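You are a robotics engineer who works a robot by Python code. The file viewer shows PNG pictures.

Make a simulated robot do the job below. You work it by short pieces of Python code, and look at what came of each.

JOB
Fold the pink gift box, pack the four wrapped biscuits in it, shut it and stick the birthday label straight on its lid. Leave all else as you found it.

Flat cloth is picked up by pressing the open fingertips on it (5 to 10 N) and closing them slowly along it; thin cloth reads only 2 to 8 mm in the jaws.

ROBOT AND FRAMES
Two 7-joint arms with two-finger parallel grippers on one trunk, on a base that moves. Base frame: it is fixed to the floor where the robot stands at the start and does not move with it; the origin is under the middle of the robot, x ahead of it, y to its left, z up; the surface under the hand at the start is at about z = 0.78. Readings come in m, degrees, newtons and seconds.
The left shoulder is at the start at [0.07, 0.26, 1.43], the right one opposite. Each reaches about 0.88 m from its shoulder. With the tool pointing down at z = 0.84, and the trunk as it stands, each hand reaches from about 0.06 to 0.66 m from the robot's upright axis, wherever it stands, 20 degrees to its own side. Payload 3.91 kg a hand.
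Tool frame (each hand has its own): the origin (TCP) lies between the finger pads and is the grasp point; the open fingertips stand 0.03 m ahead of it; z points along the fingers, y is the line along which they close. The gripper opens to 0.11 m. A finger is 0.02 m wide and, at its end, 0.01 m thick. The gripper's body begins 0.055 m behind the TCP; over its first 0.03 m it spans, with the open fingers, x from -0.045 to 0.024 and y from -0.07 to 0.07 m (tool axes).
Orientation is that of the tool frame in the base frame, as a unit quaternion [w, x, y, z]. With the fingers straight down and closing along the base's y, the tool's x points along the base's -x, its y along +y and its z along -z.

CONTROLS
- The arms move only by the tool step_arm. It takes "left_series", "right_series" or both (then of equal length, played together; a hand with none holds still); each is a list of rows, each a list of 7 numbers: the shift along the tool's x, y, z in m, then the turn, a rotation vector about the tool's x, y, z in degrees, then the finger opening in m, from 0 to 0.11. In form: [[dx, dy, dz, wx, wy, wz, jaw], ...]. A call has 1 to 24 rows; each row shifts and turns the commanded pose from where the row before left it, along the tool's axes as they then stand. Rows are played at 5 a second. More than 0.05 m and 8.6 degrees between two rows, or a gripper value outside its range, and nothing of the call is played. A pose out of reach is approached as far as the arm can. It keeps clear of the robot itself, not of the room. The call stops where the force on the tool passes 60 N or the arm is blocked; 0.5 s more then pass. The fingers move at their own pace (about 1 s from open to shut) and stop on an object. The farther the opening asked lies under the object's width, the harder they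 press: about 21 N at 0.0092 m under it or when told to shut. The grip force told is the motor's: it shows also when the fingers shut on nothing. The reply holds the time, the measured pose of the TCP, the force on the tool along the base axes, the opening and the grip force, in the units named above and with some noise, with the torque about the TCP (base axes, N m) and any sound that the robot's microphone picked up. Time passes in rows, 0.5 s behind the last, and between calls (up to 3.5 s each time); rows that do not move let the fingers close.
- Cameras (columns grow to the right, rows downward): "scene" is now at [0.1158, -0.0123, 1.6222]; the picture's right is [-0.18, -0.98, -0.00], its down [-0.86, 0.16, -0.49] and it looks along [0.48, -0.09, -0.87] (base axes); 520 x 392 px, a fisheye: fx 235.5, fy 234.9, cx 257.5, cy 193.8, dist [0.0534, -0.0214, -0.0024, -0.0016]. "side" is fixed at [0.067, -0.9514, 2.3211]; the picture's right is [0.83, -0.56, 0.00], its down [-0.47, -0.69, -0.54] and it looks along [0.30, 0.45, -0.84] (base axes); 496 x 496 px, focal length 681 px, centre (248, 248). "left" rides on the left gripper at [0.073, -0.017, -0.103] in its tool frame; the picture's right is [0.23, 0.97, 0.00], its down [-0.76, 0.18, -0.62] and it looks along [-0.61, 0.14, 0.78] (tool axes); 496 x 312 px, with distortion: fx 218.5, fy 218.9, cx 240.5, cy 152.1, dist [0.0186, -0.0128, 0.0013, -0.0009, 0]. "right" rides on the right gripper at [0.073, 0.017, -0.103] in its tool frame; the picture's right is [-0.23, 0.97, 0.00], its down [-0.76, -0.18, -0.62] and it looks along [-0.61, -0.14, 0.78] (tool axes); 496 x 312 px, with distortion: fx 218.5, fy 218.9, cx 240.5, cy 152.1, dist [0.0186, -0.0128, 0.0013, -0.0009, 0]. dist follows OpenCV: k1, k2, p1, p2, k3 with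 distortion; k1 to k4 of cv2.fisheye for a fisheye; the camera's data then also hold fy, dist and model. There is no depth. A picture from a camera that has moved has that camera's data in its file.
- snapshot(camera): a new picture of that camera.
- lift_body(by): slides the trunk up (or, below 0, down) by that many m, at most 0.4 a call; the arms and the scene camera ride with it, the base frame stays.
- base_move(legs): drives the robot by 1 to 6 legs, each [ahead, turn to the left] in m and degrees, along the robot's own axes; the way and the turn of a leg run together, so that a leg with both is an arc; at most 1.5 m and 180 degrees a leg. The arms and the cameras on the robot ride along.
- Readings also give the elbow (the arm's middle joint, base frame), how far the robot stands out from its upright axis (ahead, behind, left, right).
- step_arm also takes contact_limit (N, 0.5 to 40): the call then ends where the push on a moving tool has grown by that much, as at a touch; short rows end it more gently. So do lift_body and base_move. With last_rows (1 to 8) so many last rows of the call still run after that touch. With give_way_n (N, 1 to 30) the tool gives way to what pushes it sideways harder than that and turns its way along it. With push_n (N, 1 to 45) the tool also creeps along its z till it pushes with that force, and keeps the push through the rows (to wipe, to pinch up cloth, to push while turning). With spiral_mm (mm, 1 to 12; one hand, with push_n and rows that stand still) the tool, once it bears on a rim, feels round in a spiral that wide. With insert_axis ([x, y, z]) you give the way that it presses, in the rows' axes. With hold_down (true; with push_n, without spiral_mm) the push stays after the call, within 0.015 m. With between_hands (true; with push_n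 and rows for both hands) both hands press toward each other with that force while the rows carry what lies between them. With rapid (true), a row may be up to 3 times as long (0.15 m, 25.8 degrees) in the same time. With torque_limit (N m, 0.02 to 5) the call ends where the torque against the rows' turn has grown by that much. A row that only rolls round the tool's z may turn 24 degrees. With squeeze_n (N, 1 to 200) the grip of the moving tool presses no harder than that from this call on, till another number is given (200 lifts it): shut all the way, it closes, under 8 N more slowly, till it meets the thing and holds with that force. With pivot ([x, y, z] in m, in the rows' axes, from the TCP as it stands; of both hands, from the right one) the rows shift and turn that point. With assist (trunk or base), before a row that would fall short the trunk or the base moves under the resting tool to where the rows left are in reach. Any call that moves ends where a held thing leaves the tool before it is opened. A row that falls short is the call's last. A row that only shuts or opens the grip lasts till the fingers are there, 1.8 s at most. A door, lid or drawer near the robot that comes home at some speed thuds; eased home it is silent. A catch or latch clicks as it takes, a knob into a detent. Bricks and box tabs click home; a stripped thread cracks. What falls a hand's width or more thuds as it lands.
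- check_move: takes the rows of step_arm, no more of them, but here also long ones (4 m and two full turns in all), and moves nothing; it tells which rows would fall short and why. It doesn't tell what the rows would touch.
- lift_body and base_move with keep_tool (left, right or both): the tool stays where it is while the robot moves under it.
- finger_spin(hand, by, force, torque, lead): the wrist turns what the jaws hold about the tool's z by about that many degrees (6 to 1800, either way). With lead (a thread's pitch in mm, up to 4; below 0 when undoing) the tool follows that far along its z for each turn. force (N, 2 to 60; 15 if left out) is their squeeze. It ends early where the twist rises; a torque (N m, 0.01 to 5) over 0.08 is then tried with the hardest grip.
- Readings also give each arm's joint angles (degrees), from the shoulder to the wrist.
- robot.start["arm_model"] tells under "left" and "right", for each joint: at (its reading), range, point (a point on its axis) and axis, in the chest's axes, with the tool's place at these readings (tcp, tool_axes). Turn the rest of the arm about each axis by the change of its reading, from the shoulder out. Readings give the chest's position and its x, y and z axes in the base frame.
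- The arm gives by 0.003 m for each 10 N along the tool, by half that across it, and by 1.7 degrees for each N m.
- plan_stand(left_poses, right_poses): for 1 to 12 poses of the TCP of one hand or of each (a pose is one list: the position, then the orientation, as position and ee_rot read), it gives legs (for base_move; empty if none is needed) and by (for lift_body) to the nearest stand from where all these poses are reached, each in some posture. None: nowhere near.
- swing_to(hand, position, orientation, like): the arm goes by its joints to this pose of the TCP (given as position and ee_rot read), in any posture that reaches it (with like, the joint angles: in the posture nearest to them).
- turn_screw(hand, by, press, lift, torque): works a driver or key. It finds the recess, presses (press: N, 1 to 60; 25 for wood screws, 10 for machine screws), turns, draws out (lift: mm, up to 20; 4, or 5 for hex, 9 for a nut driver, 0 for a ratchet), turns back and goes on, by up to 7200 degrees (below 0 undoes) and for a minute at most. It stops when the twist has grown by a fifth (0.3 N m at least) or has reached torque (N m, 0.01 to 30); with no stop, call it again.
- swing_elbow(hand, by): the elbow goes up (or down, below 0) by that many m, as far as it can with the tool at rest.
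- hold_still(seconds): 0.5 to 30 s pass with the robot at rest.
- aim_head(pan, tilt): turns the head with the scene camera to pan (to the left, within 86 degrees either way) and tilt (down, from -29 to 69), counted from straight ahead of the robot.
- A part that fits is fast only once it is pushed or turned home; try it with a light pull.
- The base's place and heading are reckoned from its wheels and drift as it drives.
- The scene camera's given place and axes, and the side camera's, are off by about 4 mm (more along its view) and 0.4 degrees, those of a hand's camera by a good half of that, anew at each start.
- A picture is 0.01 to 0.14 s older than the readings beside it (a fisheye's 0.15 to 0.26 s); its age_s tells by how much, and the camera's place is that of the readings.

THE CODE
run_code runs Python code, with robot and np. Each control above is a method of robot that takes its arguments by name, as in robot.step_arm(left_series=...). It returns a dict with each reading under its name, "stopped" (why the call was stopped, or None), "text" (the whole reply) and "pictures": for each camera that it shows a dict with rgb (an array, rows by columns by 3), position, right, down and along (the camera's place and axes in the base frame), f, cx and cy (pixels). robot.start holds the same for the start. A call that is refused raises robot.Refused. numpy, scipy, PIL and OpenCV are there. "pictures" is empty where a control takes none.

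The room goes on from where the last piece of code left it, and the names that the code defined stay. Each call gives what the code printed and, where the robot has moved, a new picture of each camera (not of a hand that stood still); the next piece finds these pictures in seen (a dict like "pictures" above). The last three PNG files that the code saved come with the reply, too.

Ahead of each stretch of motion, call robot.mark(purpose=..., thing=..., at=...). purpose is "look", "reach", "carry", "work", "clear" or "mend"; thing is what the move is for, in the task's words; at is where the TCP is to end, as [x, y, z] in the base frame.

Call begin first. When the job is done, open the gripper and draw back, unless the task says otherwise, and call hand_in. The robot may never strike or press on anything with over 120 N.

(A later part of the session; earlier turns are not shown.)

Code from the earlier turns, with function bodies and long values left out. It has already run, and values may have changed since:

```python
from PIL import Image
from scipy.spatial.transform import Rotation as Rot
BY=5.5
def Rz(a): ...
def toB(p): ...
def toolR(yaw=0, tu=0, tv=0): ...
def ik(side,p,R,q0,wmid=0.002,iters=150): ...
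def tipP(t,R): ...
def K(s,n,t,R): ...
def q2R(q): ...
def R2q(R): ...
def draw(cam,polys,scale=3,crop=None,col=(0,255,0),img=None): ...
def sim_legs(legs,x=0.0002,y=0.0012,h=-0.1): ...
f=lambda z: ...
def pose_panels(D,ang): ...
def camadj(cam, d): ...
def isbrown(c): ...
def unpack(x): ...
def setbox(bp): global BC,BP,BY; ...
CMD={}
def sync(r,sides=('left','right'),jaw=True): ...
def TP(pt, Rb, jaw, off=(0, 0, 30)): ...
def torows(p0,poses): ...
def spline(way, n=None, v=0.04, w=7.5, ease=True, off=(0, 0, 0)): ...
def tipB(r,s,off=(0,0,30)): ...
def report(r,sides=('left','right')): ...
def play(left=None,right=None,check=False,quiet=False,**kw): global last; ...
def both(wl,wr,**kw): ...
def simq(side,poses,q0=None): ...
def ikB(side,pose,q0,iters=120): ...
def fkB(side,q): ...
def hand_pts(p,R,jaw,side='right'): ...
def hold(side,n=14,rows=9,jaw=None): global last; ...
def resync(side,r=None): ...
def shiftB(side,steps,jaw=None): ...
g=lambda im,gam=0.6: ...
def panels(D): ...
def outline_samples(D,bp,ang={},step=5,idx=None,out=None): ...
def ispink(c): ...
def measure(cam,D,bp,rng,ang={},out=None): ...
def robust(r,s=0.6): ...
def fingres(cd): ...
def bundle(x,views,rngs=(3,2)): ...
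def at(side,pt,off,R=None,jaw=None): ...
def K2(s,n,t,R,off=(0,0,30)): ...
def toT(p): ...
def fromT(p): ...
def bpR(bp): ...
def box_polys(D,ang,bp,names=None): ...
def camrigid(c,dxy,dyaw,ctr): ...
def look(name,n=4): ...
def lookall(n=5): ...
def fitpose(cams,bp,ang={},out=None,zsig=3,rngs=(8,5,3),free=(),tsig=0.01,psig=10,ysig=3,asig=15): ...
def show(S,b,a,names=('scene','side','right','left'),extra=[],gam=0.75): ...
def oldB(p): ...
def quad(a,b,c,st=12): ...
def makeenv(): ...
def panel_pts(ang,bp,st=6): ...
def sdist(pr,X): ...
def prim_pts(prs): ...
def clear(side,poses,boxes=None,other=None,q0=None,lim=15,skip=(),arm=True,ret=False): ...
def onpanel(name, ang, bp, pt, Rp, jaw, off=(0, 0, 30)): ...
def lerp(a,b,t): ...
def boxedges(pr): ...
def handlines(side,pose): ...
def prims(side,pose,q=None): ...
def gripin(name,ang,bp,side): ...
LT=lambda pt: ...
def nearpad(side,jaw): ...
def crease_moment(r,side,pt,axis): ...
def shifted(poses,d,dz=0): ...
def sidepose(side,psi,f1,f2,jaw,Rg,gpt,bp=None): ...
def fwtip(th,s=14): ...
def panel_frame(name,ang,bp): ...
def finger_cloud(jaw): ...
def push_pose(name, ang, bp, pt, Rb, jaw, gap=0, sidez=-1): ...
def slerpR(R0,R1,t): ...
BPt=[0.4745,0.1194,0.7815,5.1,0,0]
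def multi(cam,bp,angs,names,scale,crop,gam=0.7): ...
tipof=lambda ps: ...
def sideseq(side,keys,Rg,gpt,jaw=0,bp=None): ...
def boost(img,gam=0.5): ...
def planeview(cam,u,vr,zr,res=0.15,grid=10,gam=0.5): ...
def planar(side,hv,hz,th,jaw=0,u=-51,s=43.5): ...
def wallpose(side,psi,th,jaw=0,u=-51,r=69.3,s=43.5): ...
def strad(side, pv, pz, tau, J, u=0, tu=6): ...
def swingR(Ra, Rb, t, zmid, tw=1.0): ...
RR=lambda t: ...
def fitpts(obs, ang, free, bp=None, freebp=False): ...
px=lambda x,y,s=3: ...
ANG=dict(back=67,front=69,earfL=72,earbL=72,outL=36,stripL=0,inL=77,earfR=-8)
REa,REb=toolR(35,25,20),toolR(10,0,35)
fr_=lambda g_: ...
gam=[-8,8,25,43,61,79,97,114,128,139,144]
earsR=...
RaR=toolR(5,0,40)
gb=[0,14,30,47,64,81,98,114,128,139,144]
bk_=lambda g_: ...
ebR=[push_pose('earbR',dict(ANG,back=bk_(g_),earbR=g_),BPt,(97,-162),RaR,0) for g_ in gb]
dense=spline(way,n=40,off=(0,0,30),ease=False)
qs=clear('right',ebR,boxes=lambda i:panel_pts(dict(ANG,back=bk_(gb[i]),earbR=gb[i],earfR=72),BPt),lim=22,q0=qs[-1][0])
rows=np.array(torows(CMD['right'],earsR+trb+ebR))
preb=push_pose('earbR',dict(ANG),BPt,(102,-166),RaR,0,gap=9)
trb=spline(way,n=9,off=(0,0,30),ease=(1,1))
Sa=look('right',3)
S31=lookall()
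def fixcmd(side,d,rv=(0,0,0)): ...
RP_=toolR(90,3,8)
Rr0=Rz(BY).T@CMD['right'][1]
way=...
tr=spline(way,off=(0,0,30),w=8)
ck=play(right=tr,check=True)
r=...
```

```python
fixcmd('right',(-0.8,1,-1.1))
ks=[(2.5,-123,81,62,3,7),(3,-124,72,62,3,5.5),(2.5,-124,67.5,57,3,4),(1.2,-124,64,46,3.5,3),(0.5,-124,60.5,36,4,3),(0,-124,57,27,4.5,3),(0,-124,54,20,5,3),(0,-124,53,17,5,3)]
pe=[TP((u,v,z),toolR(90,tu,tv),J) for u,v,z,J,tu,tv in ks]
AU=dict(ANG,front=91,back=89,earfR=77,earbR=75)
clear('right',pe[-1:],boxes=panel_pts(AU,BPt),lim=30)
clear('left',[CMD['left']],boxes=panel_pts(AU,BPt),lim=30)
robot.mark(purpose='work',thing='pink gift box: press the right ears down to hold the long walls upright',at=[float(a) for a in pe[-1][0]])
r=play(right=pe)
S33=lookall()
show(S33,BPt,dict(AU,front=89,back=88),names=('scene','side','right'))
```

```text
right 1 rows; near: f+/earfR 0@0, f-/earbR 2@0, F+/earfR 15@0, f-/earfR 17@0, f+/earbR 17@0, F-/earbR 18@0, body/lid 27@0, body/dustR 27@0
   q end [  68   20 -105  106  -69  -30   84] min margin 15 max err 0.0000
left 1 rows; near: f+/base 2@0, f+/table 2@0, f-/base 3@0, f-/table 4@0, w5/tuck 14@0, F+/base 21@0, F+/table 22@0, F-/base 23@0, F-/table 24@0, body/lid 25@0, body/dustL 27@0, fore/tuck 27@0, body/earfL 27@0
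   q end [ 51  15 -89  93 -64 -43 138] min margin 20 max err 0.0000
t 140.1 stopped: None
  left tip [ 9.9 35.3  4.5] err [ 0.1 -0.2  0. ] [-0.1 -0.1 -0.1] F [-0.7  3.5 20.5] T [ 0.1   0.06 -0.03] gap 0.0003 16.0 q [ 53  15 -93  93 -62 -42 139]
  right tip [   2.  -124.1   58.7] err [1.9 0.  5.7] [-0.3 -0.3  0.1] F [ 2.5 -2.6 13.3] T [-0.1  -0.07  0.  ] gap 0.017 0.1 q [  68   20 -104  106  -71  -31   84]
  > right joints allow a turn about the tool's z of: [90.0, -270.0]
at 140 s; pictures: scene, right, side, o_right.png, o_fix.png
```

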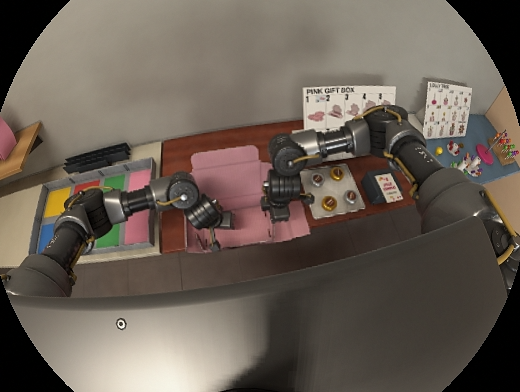

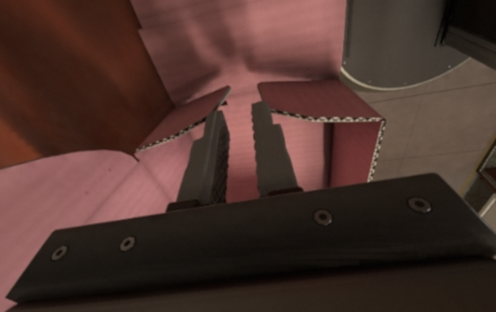

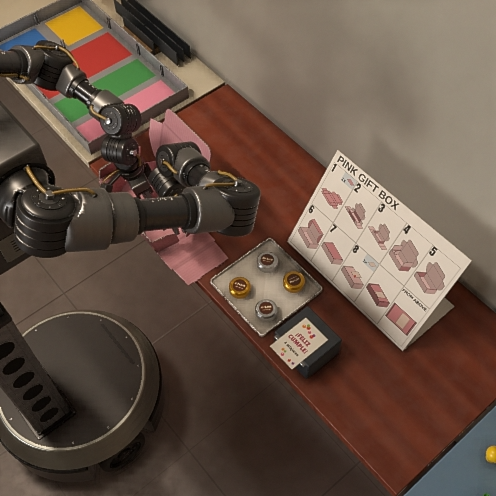

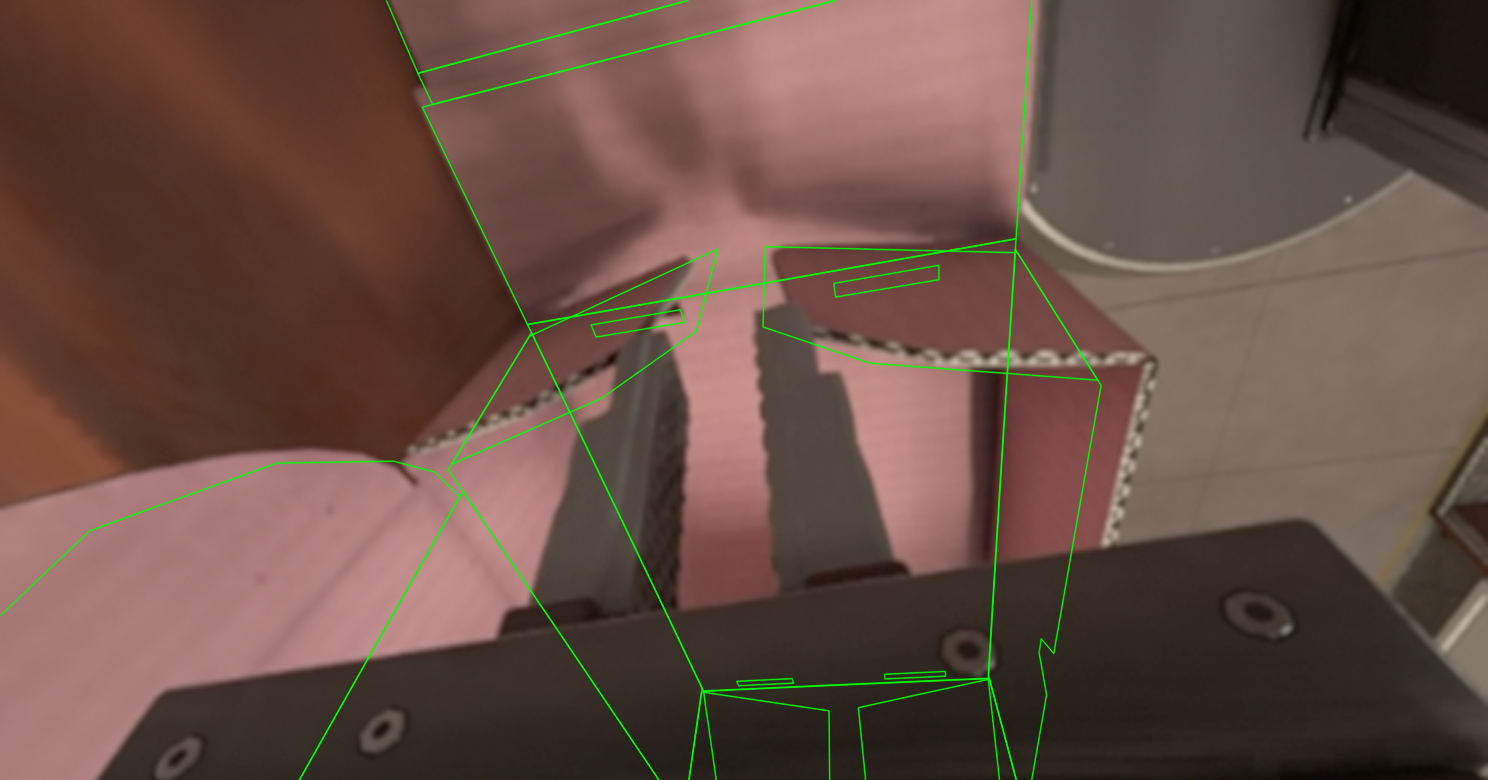

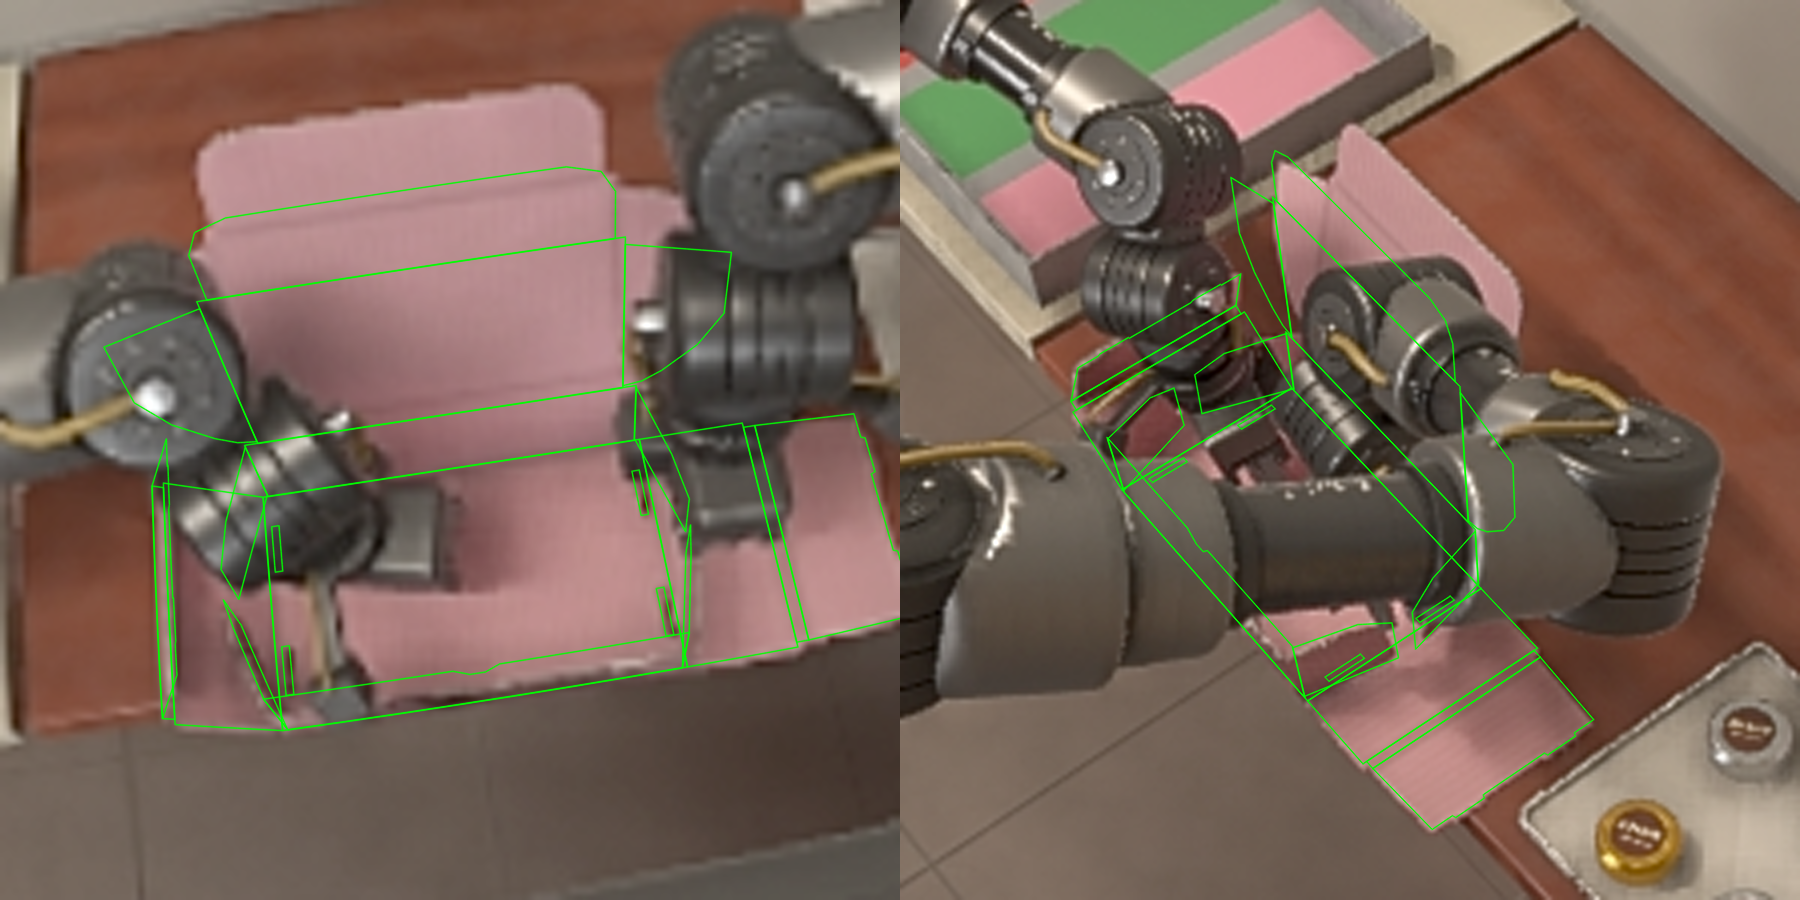

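```python
Rr=S33['right']
a,_=fitpts([(Rr,'earfR',(-133,-110,-1.5),px(1153,358)),(Rr,'earfR',(-74,-178,-1.5),px(773,253)),(Rr,'earfR',(-129.5,-155,0),px(935,357)),(Rr,'earbR',(133,-110,-1.5),px(408,453)),(Rr,'earbR',(74,-178,-1.5),px(688,259))],dict(ANG,front=79,back=78),['front','back','earfR','earbR'])
show(S33,BPt,a,names=('scene','side','left'))
Image.fromarray(g(S33['left']['rgb'],0.6)).resize((1488,936),Image.BICUBIC).save('raw.png')
```

```text
{'front': 78.7, 'back': 75.2, 'earfR': 74.3, 'earbR': 71.7} [0.4745 0.1194 0.7815 5.1    0.     0.    ] res [ 1.8  1.3 -1.1 -2.1 -0.8  2.4 -1.9  2.5  1.8 -1.1]
at 140 s; pictures: o_left.png, o_fix.png, raw.png
```

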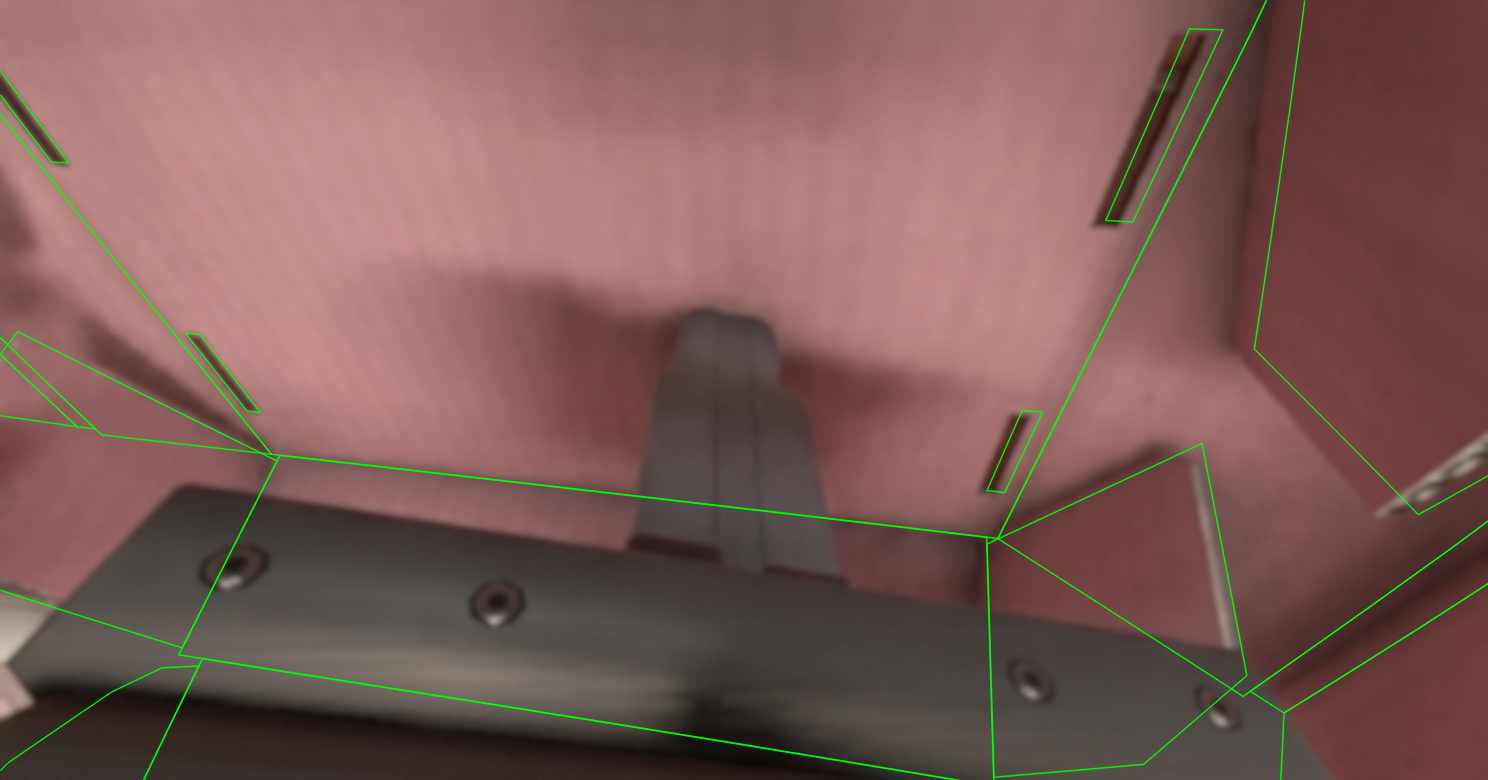

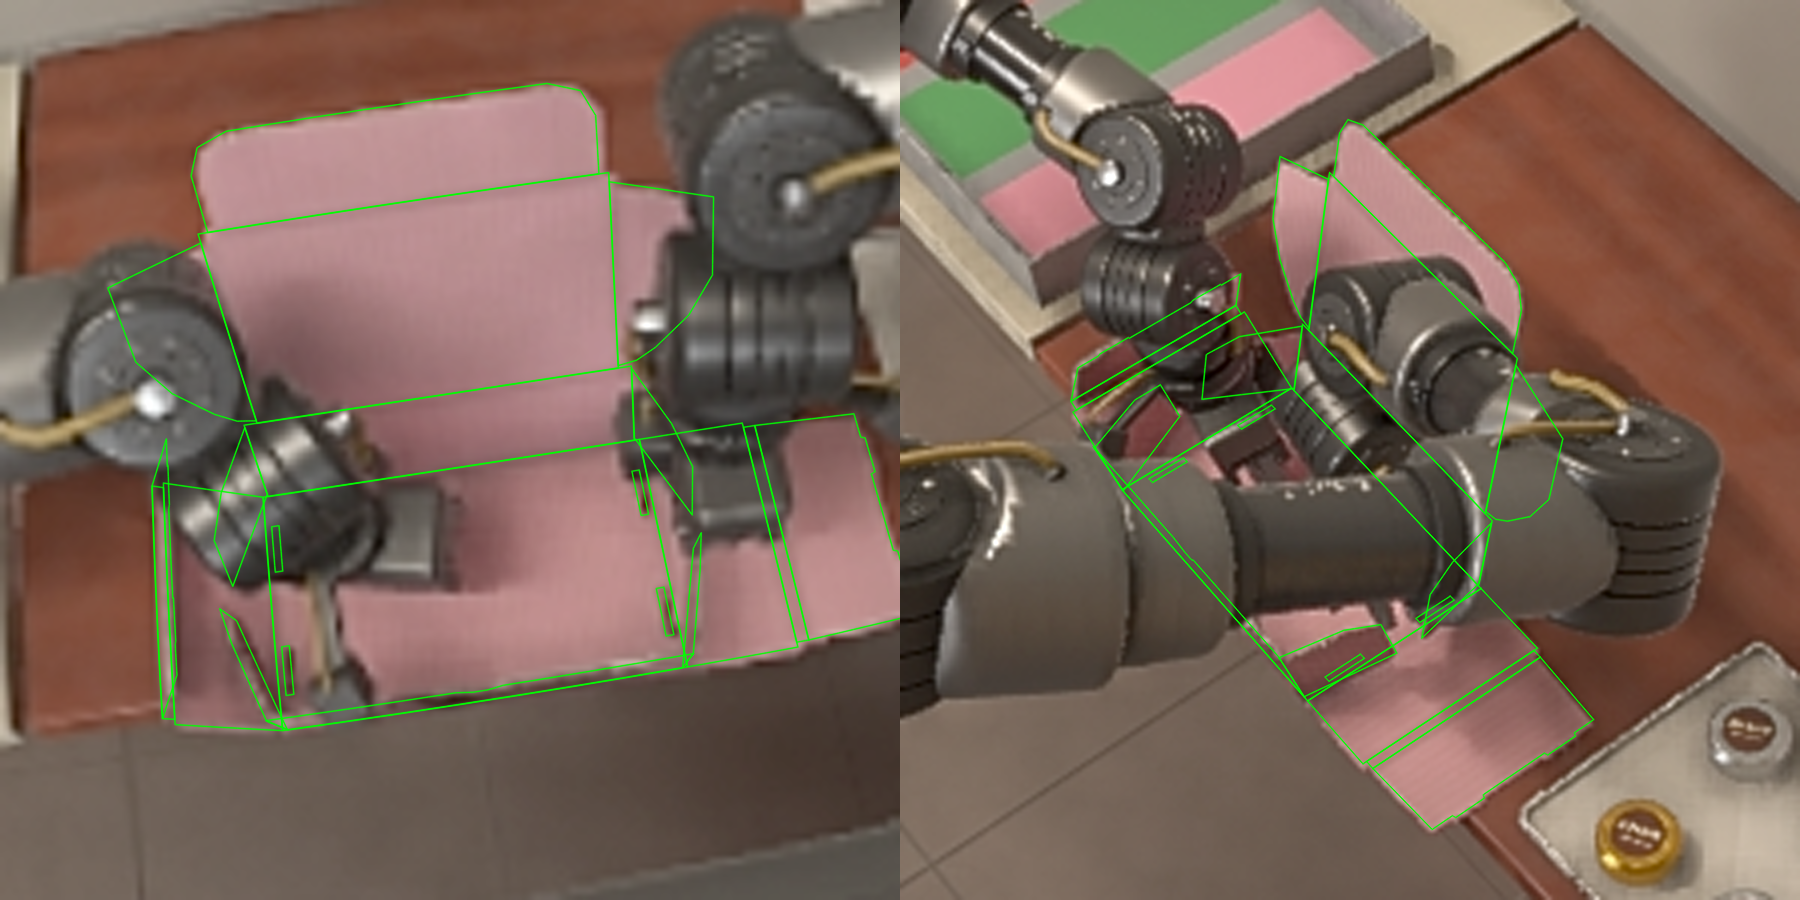

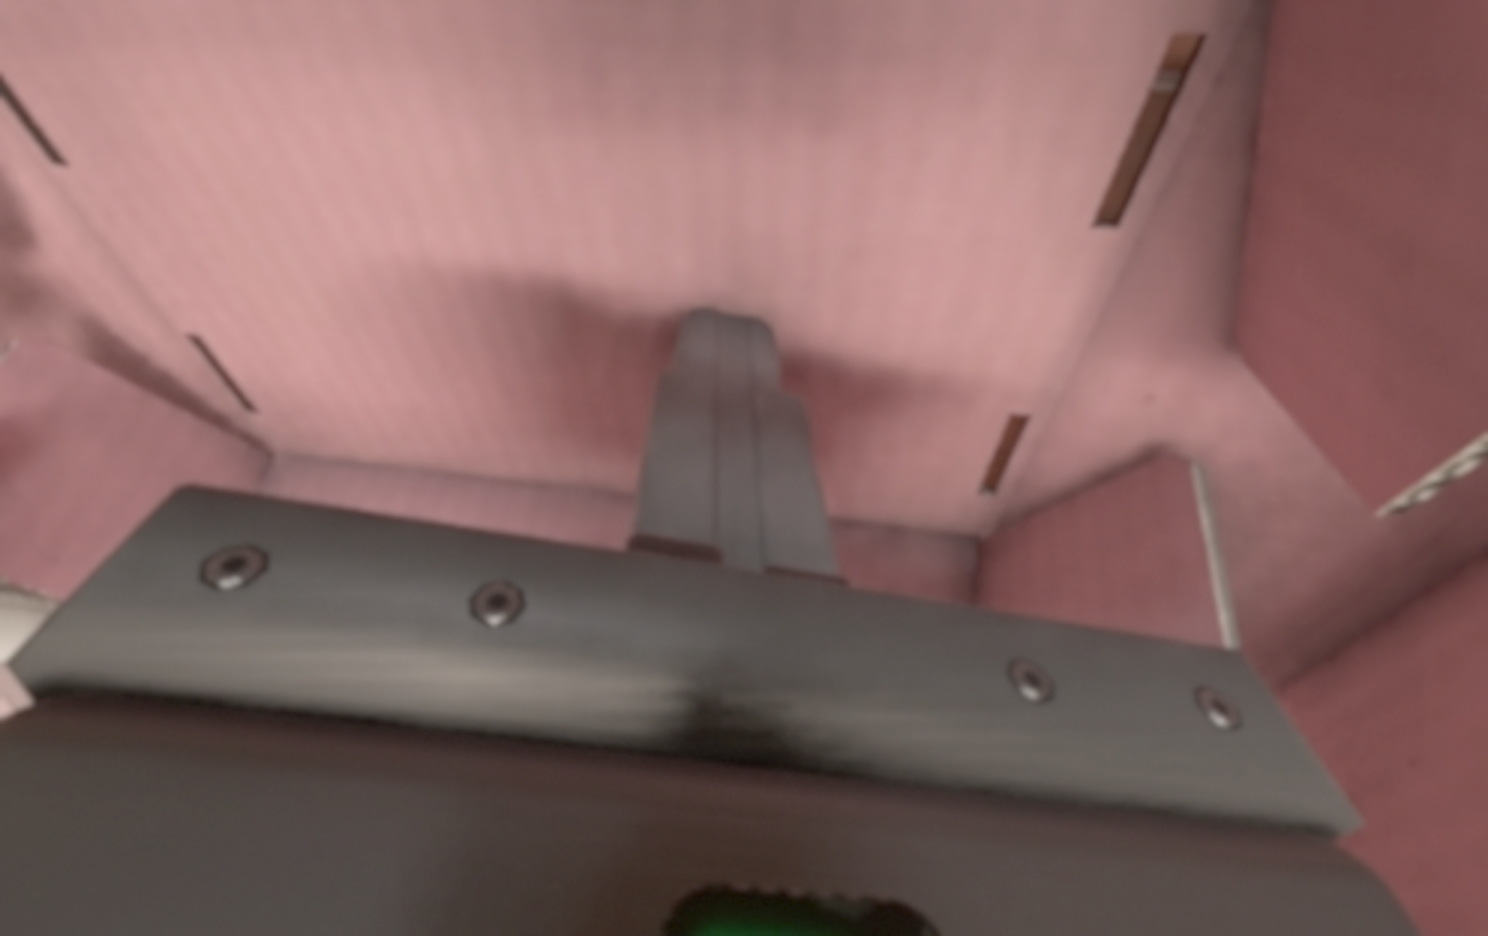

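```python
ANG.update(front=79,back=75,earfR=74,earbR=72,earfL=74,earbL=74)
def po(psi,tau,Lh=112.,rc=56):
    p=np.radians(psi); d=1.5+max(0,(70-rc)*np.tan(np.radians(90-tau-psi)))
    return Lh+rc*np.cos(p)+d*np.sin(p),1.5+rc*np.sin(p)-d*np.cos(p)
def b2(side,al,zo,Lh=112.,rho=40,h2=None,u=0,tu=6):
    hv,hz=h2 or (Lh,71.5); a=np.radians(al)
    pv,pz=hv-rho*np.sin(a)-1.5*np.cos(a),hz-rho*np.cos(a)+1.5*np.sin(a)
    dv,dz=Lh+1.5-pv,pz-zo
    return strad(side,Lh+1.5,zo,np.degrees(np.arctan2(dz,dv)),np.hypot(dv,dz),u,tu)
C0=CMD['left']
fixcmd('left',(0,0,-6.6))
Rl0=Rz(BY).T@CMD['left'][1]; RT=toolR(0,6,-38)
pv,pz=po(36,38)
a0=strad('left',pv+7,pz-1,38,88)
way=[CMD['left'],TP((9,40,50),slerpR(Rl0,RT,0.05),0),TP((6,75,118),slerpR(Rl0,RT,0.35),0),TP((2,140,138),slerpR(Rl0,RT,0.8),40),strad('left',pv+40,pz+42,38,88),a0]
tr=spline(way,off=(0,0,30),v=0.036)
dense=spline(way,n=45,off=(0,0,30),ease=False)
qs=clear('left',dense,boxes=panel_pts(ANG,BPt),lim=22)
ps=[(38,88),(46,88),(55,88),(64,88),(73,88),(81,80),(87,68),(90,56)]
B1=[strad('left',*po(p,38),38,J) for p,J in ps]
B2=[b2('left',al,zo) for al,zo in [(103,54),(92,50.5),(81,47),(72,44),(67,42.5)]]
an=[dict(ANG,outL=p,earfL=max(74,p),earbL=max(74,p)) for p,J in ps]+[dict(ANG,outL=90,inL=180-al,earfL=90,earbL=90) for al in (103,92,81,72,67)]
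for i in range(len(an)):
    w,_=clear('left',[(B1+B2)[i]],boxes=panel_pts(an[i],BPt),lim=12,arm=False,ret=True); print(i,round((B1+B2)[i][2]*1000),{k:round(v[0]) for k,v in w.items()})
clear('left',B1+B2,boxes=lambda i:panel_pts(dict(an[i],back=90,front=90),BPt),lim=30,q0=qs[-1][0],skip=('inL','outL','stripL','earfL','earbL'))
rows=np.array(torows(CMD['left'],tr+B1+B2)); print(len(tr),np.linalg.norm(rows[:,:3],axis=1).round(3),np.linalg.norm(rows[:,3:6],axis=1).round(1))
play(left=tr+B1+B2,check=True)
```

```text
left 45 rows; near: f+/base 2@0, f+/table 3@0, f-/base 3@0, f-/table 4@0, f+/stripL 6@44, f+/inL 6@44, f+/outL 8@44, F+/inL 10@44, F+/stripL 11@44, F+/outL 17@44, F+/base 21@0, f-/inL 22@40
   q end [ 35  44 -66 104 -48 -14 124] min margin 13 max err 0.0000
0 88 {('f+', 'outL'): 1, ('f+', 'stripL'): 0, ('f+', 'inL'): 0, ('F+', 'stripL'): 5, ('F+', 'inL'): 4}
1 88 {('f+', 'outL'): 0, ('f+', 'stripL'): 0, ('f+', 'inL'): 0, ('F+', 'stripL'): 6, ('F+', 'inL'): 5}
2 88 {('f+', 'outL'): 0, ('f+', 'stripL'): 0, ('f+', 'inL'): 1, ('F+', 'stripL'): 6, ('F+', 'inL'): 5}
3 88 {('f+', 'earfL'): 9, ('f+', 'outL'): 1, ('f+', 'stripL'): 1, ('f+', 'inL'): 4, ('F+', 'stripL'): 7, ('F+', 'inL'): 7}
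4 88 {('f+', 'earfL'): 6, ('f+', 'earbL'): 9, ('f+', 'outL'): 0, ('f+', 'stripL'): 2, ('f+', 'inL'): 6, ('F+', 'stripL'): 9, ('F+', 'inL'): 9}
5 80 {('f+', 'earfL'): 5, ('f+', 'earbL'): 8, ('f+', 'outL'): 0, ('f+', 'stripL'): 3, ('f+', 'inL'): 8, ('F+', 'stripL'): 10, ('F+', 'inL'): 11}
6 68 {('f+', 'earfL'): 4, ('f+', 'earbL'): 8, ('f+', 'outL'): 0, ('f+', 'stripL'): 4, ('f+', 'inL'): 9, ('f-', 'inL'): 10, ('F+', 'stripL'): 12}
7 56 {('f+', 'earfL'): 5, ('f+', 'earbL'): 8, ('f+', 'outL'): 0, ('f+', 'stripL'): 4, ('f+', 'inL'): 9, ('f-', 'inL'): 9}
8 49 {('f+', 'earfL'): 4, ('f+', 'earbL'): 7, ('f+', 'outL'): 0, ('f+', 'stripL'): 6, ('f+', 'inL'): 11, ('f-', 'inL'): 1, ('F+', 'stripL'): 11}
9 48 {('f+', 'earfL'): 3, ('f+', 'earbL'): 6, ('f+', 'outL'): 2, ('f+', 'stripL'): 7, ('f+', 'inL'): 11, ('f-', 'inL'): 2, ('F+', 'outL'): 11, ('F+', 'stripL'): 10, ('F+', 'inL'): 12}
10 46 {('f+', 'earfL'): 3, ('f+', 'earbL'): 5, ('f+', 'outL'): -1, ('f+', 'stripL'): 7, ('f+', 'inL'): 12, ('f-', 'inL'): 2, ('F+', 'outL'): 9, ('F+', 'stripL'): 8, ('F+', 'inL'): 12}
11 43 {('f+', 'earfL'): 3, ('f+', 'earbL'): 5, ('f+', 'outL'): 0, ('f+', 'stripL'): 7, ('f+', 'inL'): 12, ('f-', 'inL'): 3, ('F+', 'earfL'): 12, ('F+', 'outL'): 8, ('F+', 'stripL'): 8, ('F+', 'inL'): 12}
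12 42 {('f+', 'earfL'): 3, ('f+', 'earbL'): 4, ('f+', 'outL'): 1, ('f+', 'stripL'): 7, ('f+', 'inL'): 11, ('f-', 'inL'): 3, ('F+', 'earfL'): 11, ('F+', 'outL'): 7, ('F+', 'stripL'): 7, ('F+', 'inL'): 11}
left 13 rows; near: f+/table 25@0
   q end [ 45  31 -74 105 -65 -34 144] min margin 19 max err 0.0000
10 [0.017 0.031 0.039 0.038 0.035 0.039 0.035 0.033 0.027 0.015 0.009 0.01
 0.01  0.009 0.009 0.004 0.003 0.004 0.006 0.005 0.005 0.004 0.002] [0.2 1.3 3.4 5.7 7.1 8.1 6.4 1.6 0.  0.  0.  0.  0.  0.  0.  0.  0.  0.
 3.1 4.9 4.4 3.1 1.7]
23 rows: every row is in reach
at 140 s; pictures: scene, side
```

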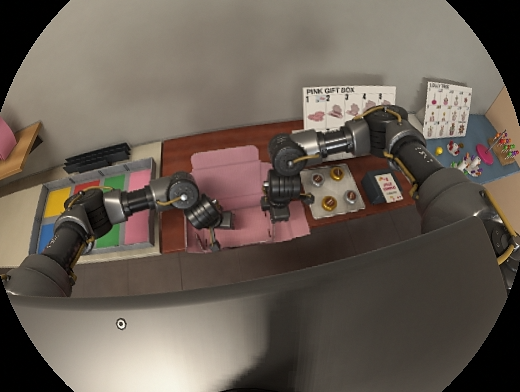

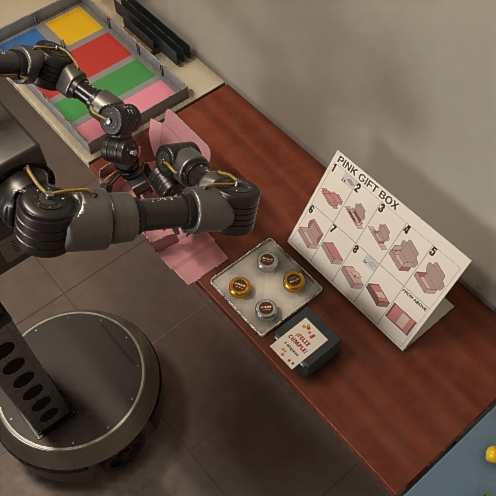

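```python
robot.mark(purpose='reach',thing='pink gift box: left side wall',at=[float(a) for a in a0[0]])
r=play(left=tr)
S34=lookall()
show(S34,BPt,ANG,names=('scene','side','left'))
```

```text
t 145.2 stopped: None
  left tip [  0.2 132.9  54.5] err [ 0.3  0.1 -1.7] [-0.3 -0.1 -0.2] F [ 0.4 -0.1  0.3] T [-0.03  0.03  0.01] gap 0.0878 0.1 q [ 41  46 -76 105 -41 -12 126]
  right tip [   1.8 -127.1   57.8] err [ 1.8 -3.   4.9] [-0.3 -0.   0.4] F [-0.3 -3.9 14.3] T [-0.16 -0.09 -0.09] gap 0.0174 0.1 q [  68   20 -104  106  -71  -31   84]
  > left joints allow a turn about the tool's z of: [310.0, -50.0]
at 145 s; pictures: scene, left, side, o_left.png, o_fix.png
```

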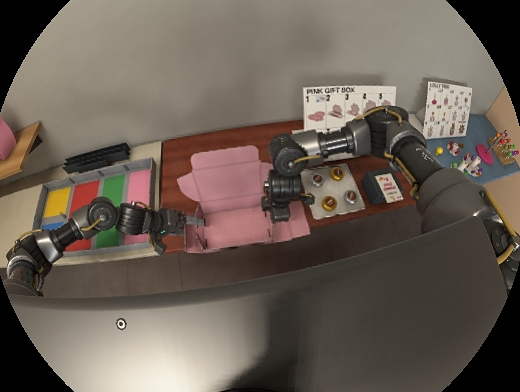

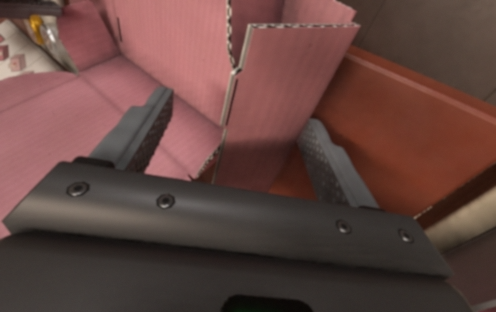

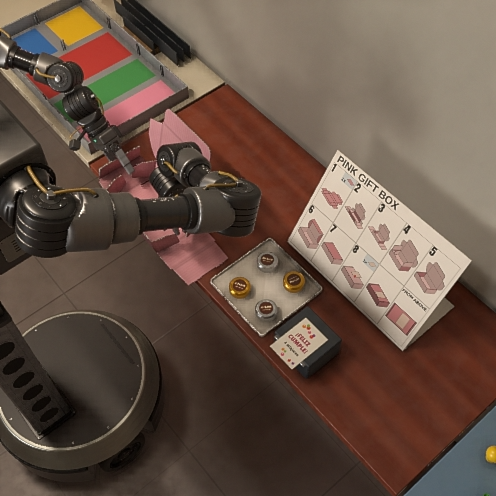

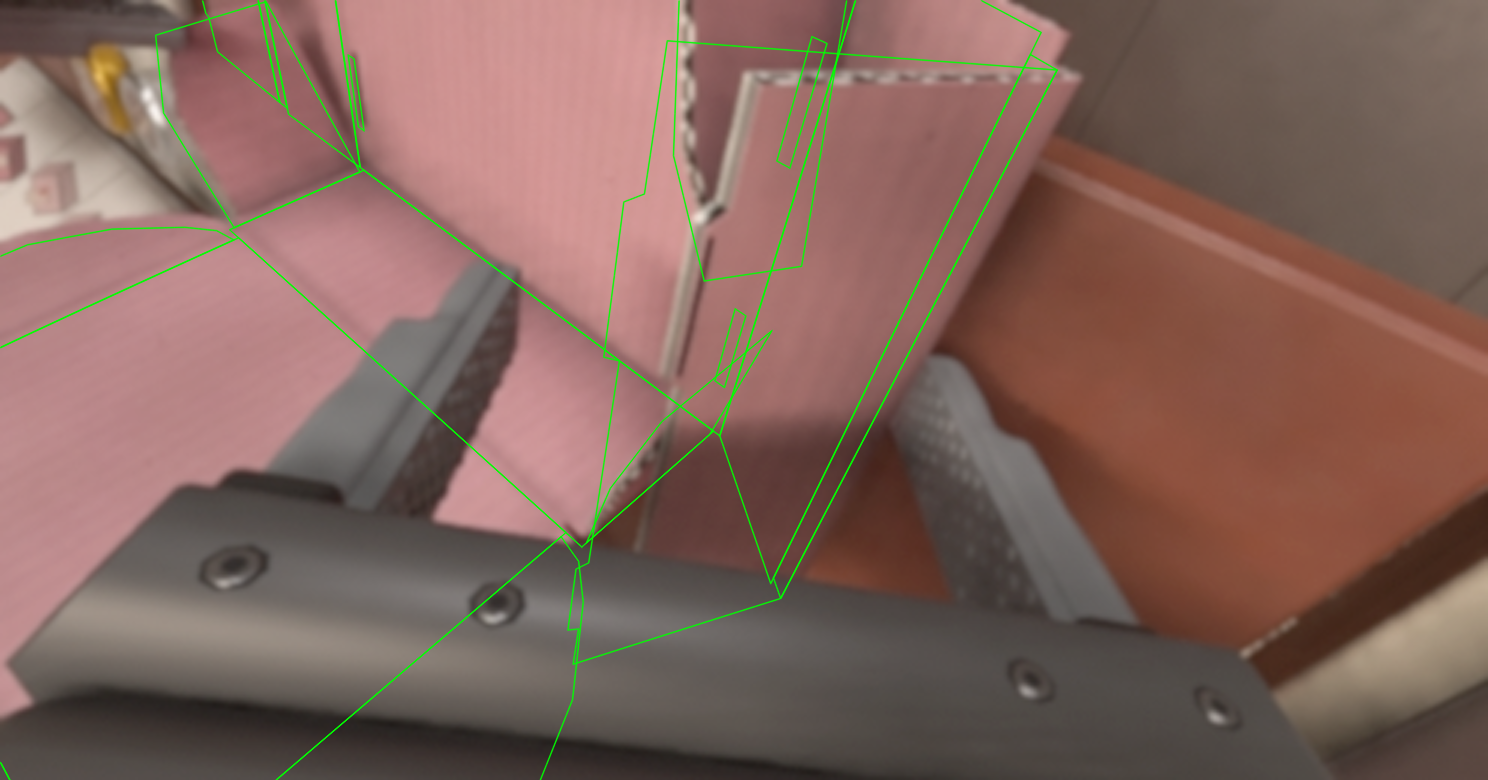

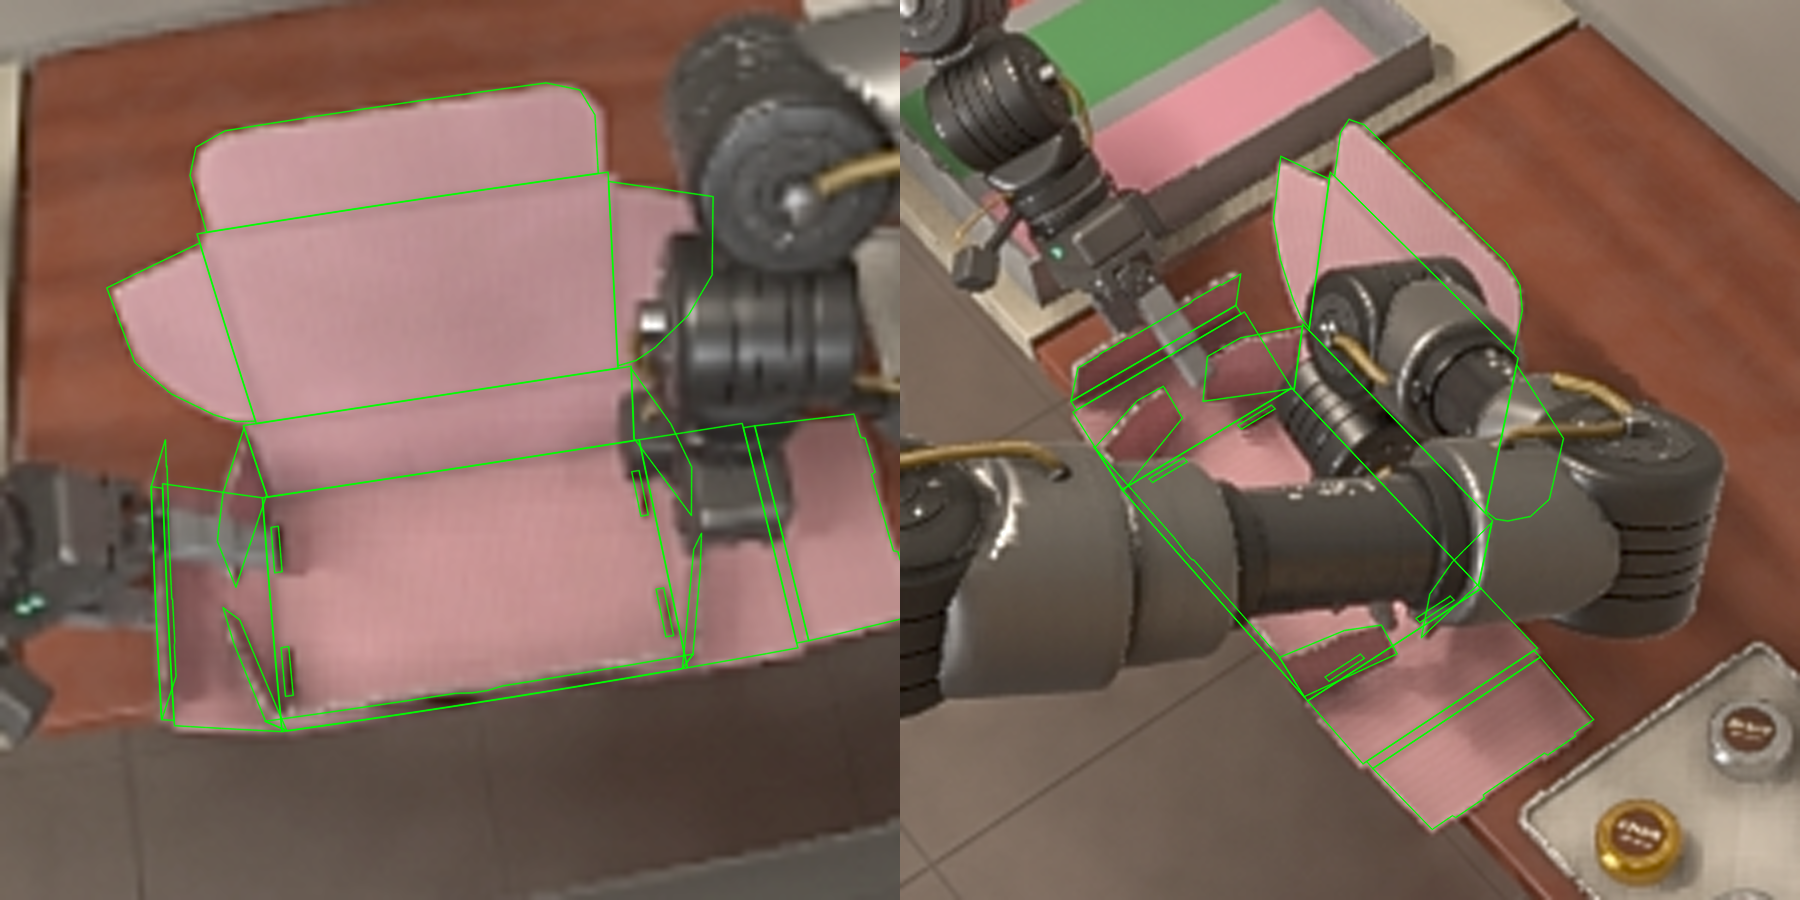

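```python
fixcmd('left',(0,0,-1.2))
from scipy.optimize import brentq
def b2j(side,al,zo,J,Lh=112.,h2=None,u=0,tu=6):
    hv,hz=h2 or (Lh,71.5); a=np.radians(al); n=np.array([-np.cos(a),np.sin(a)])
    f=lambda t:(np.array([Lh+1.5-J*np.cos(t),zo+J*np.sin(t)])-[hv,hz])@n-1.2
    t=brentq(f,-0.2,1.2); rho=np.hypot(Lh+1.5-J*np.cos(t)-hv,zo+J*np.sin(t)-hz)
    return strad(side,Lh+1.5,zo,np.degrees(t),J,u,tu),round(np.degrees(t),1),round(rho,1)
ps=[(32,88),(38,88),(46,88),(55,88),(64,88),(73,88),(81,81),(86,70),(89,58)]
B1=[strad('left',*po(p,38,111.5),38,J) for p,J in ps]
o=[b2j('left',al,zo,J,111.5) for al,zo,J in [(103,54,48),(92,50.5,48),(81,47,48),(72,44,44),(67,42.5,44)]]
print([a[1:] for a in o]); B2=[a[0] for a in o]
seq=B1+B2
js=[CMD['left'][2]]+[p[2] for p in seq]
seq2=[(p[0],p[1],(js[i]+js[i+1])/2 if abs(js[i]-js[i+1])>0.0065 else js[i+1]) for i,p in enumerate(seq)]
print([round(p[2]*1000) for p in seq2])
robot.mark(purpose='work',thing='pink gift box: stand the left side wall up and start its inner wall down',at=[float(a) for a in seq2[-1][0]])
r=play(left=seq2,contact_limit=9)
S35=lookall()
show(S35,BPt,dict(ANG,outL=90,inL=113,earfL=90,earbL=90),names=('scene','side','left'))
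```

```text
[(np.float64(34.9), np.float64(39.2)), (np.float64(29.5), np.float64(40.4)), (np.float64(23.3), np.float64(43.0)), (np.float64(21.2), np.float64(41.2)), (np.float64(17.3), np.float64(43.5))]
[88, 88, 88, 88, 88, 88, 84, 76, 64, 53, 48, 48, 44, 44]
t 149.5 stopped: stopped in row 14 (left hand): the force on the tool changed by as much as was asked; the commanded pose now lies on the row's line, as far along as the tool got
  left tip [-0.4 93.1 56.6] err [-0.4  4.   6.5] [-6.   0.1 -0.1] F [-0.3  1.3  0.2] T [0.03 0.03 0.03] gap 0.0441 1.0 q [ 49  33 -80 107 -59 -30 144]
  right tip [   2.7 -124.3   59.1] err [ 2.6 -0.   6.1] [-0.5 -0.1 -0. ] F [ 0.8 -1.   4.2] T [-0.05 -0.03 -0.02] gap 0.017 0.1 q [  68   20 -103  106  -72  -31   84]
  > left joints allow a turn about the tool's z of: [330.0, -30.0]
  > stopped in row 14 (left hand): the force on the tool changed by as much as was asked; the commanded pose now lies on the row's line, as far along as the tool got
at 150 s; pictures: scene, left, side, o_left.png, o_fix.png
```

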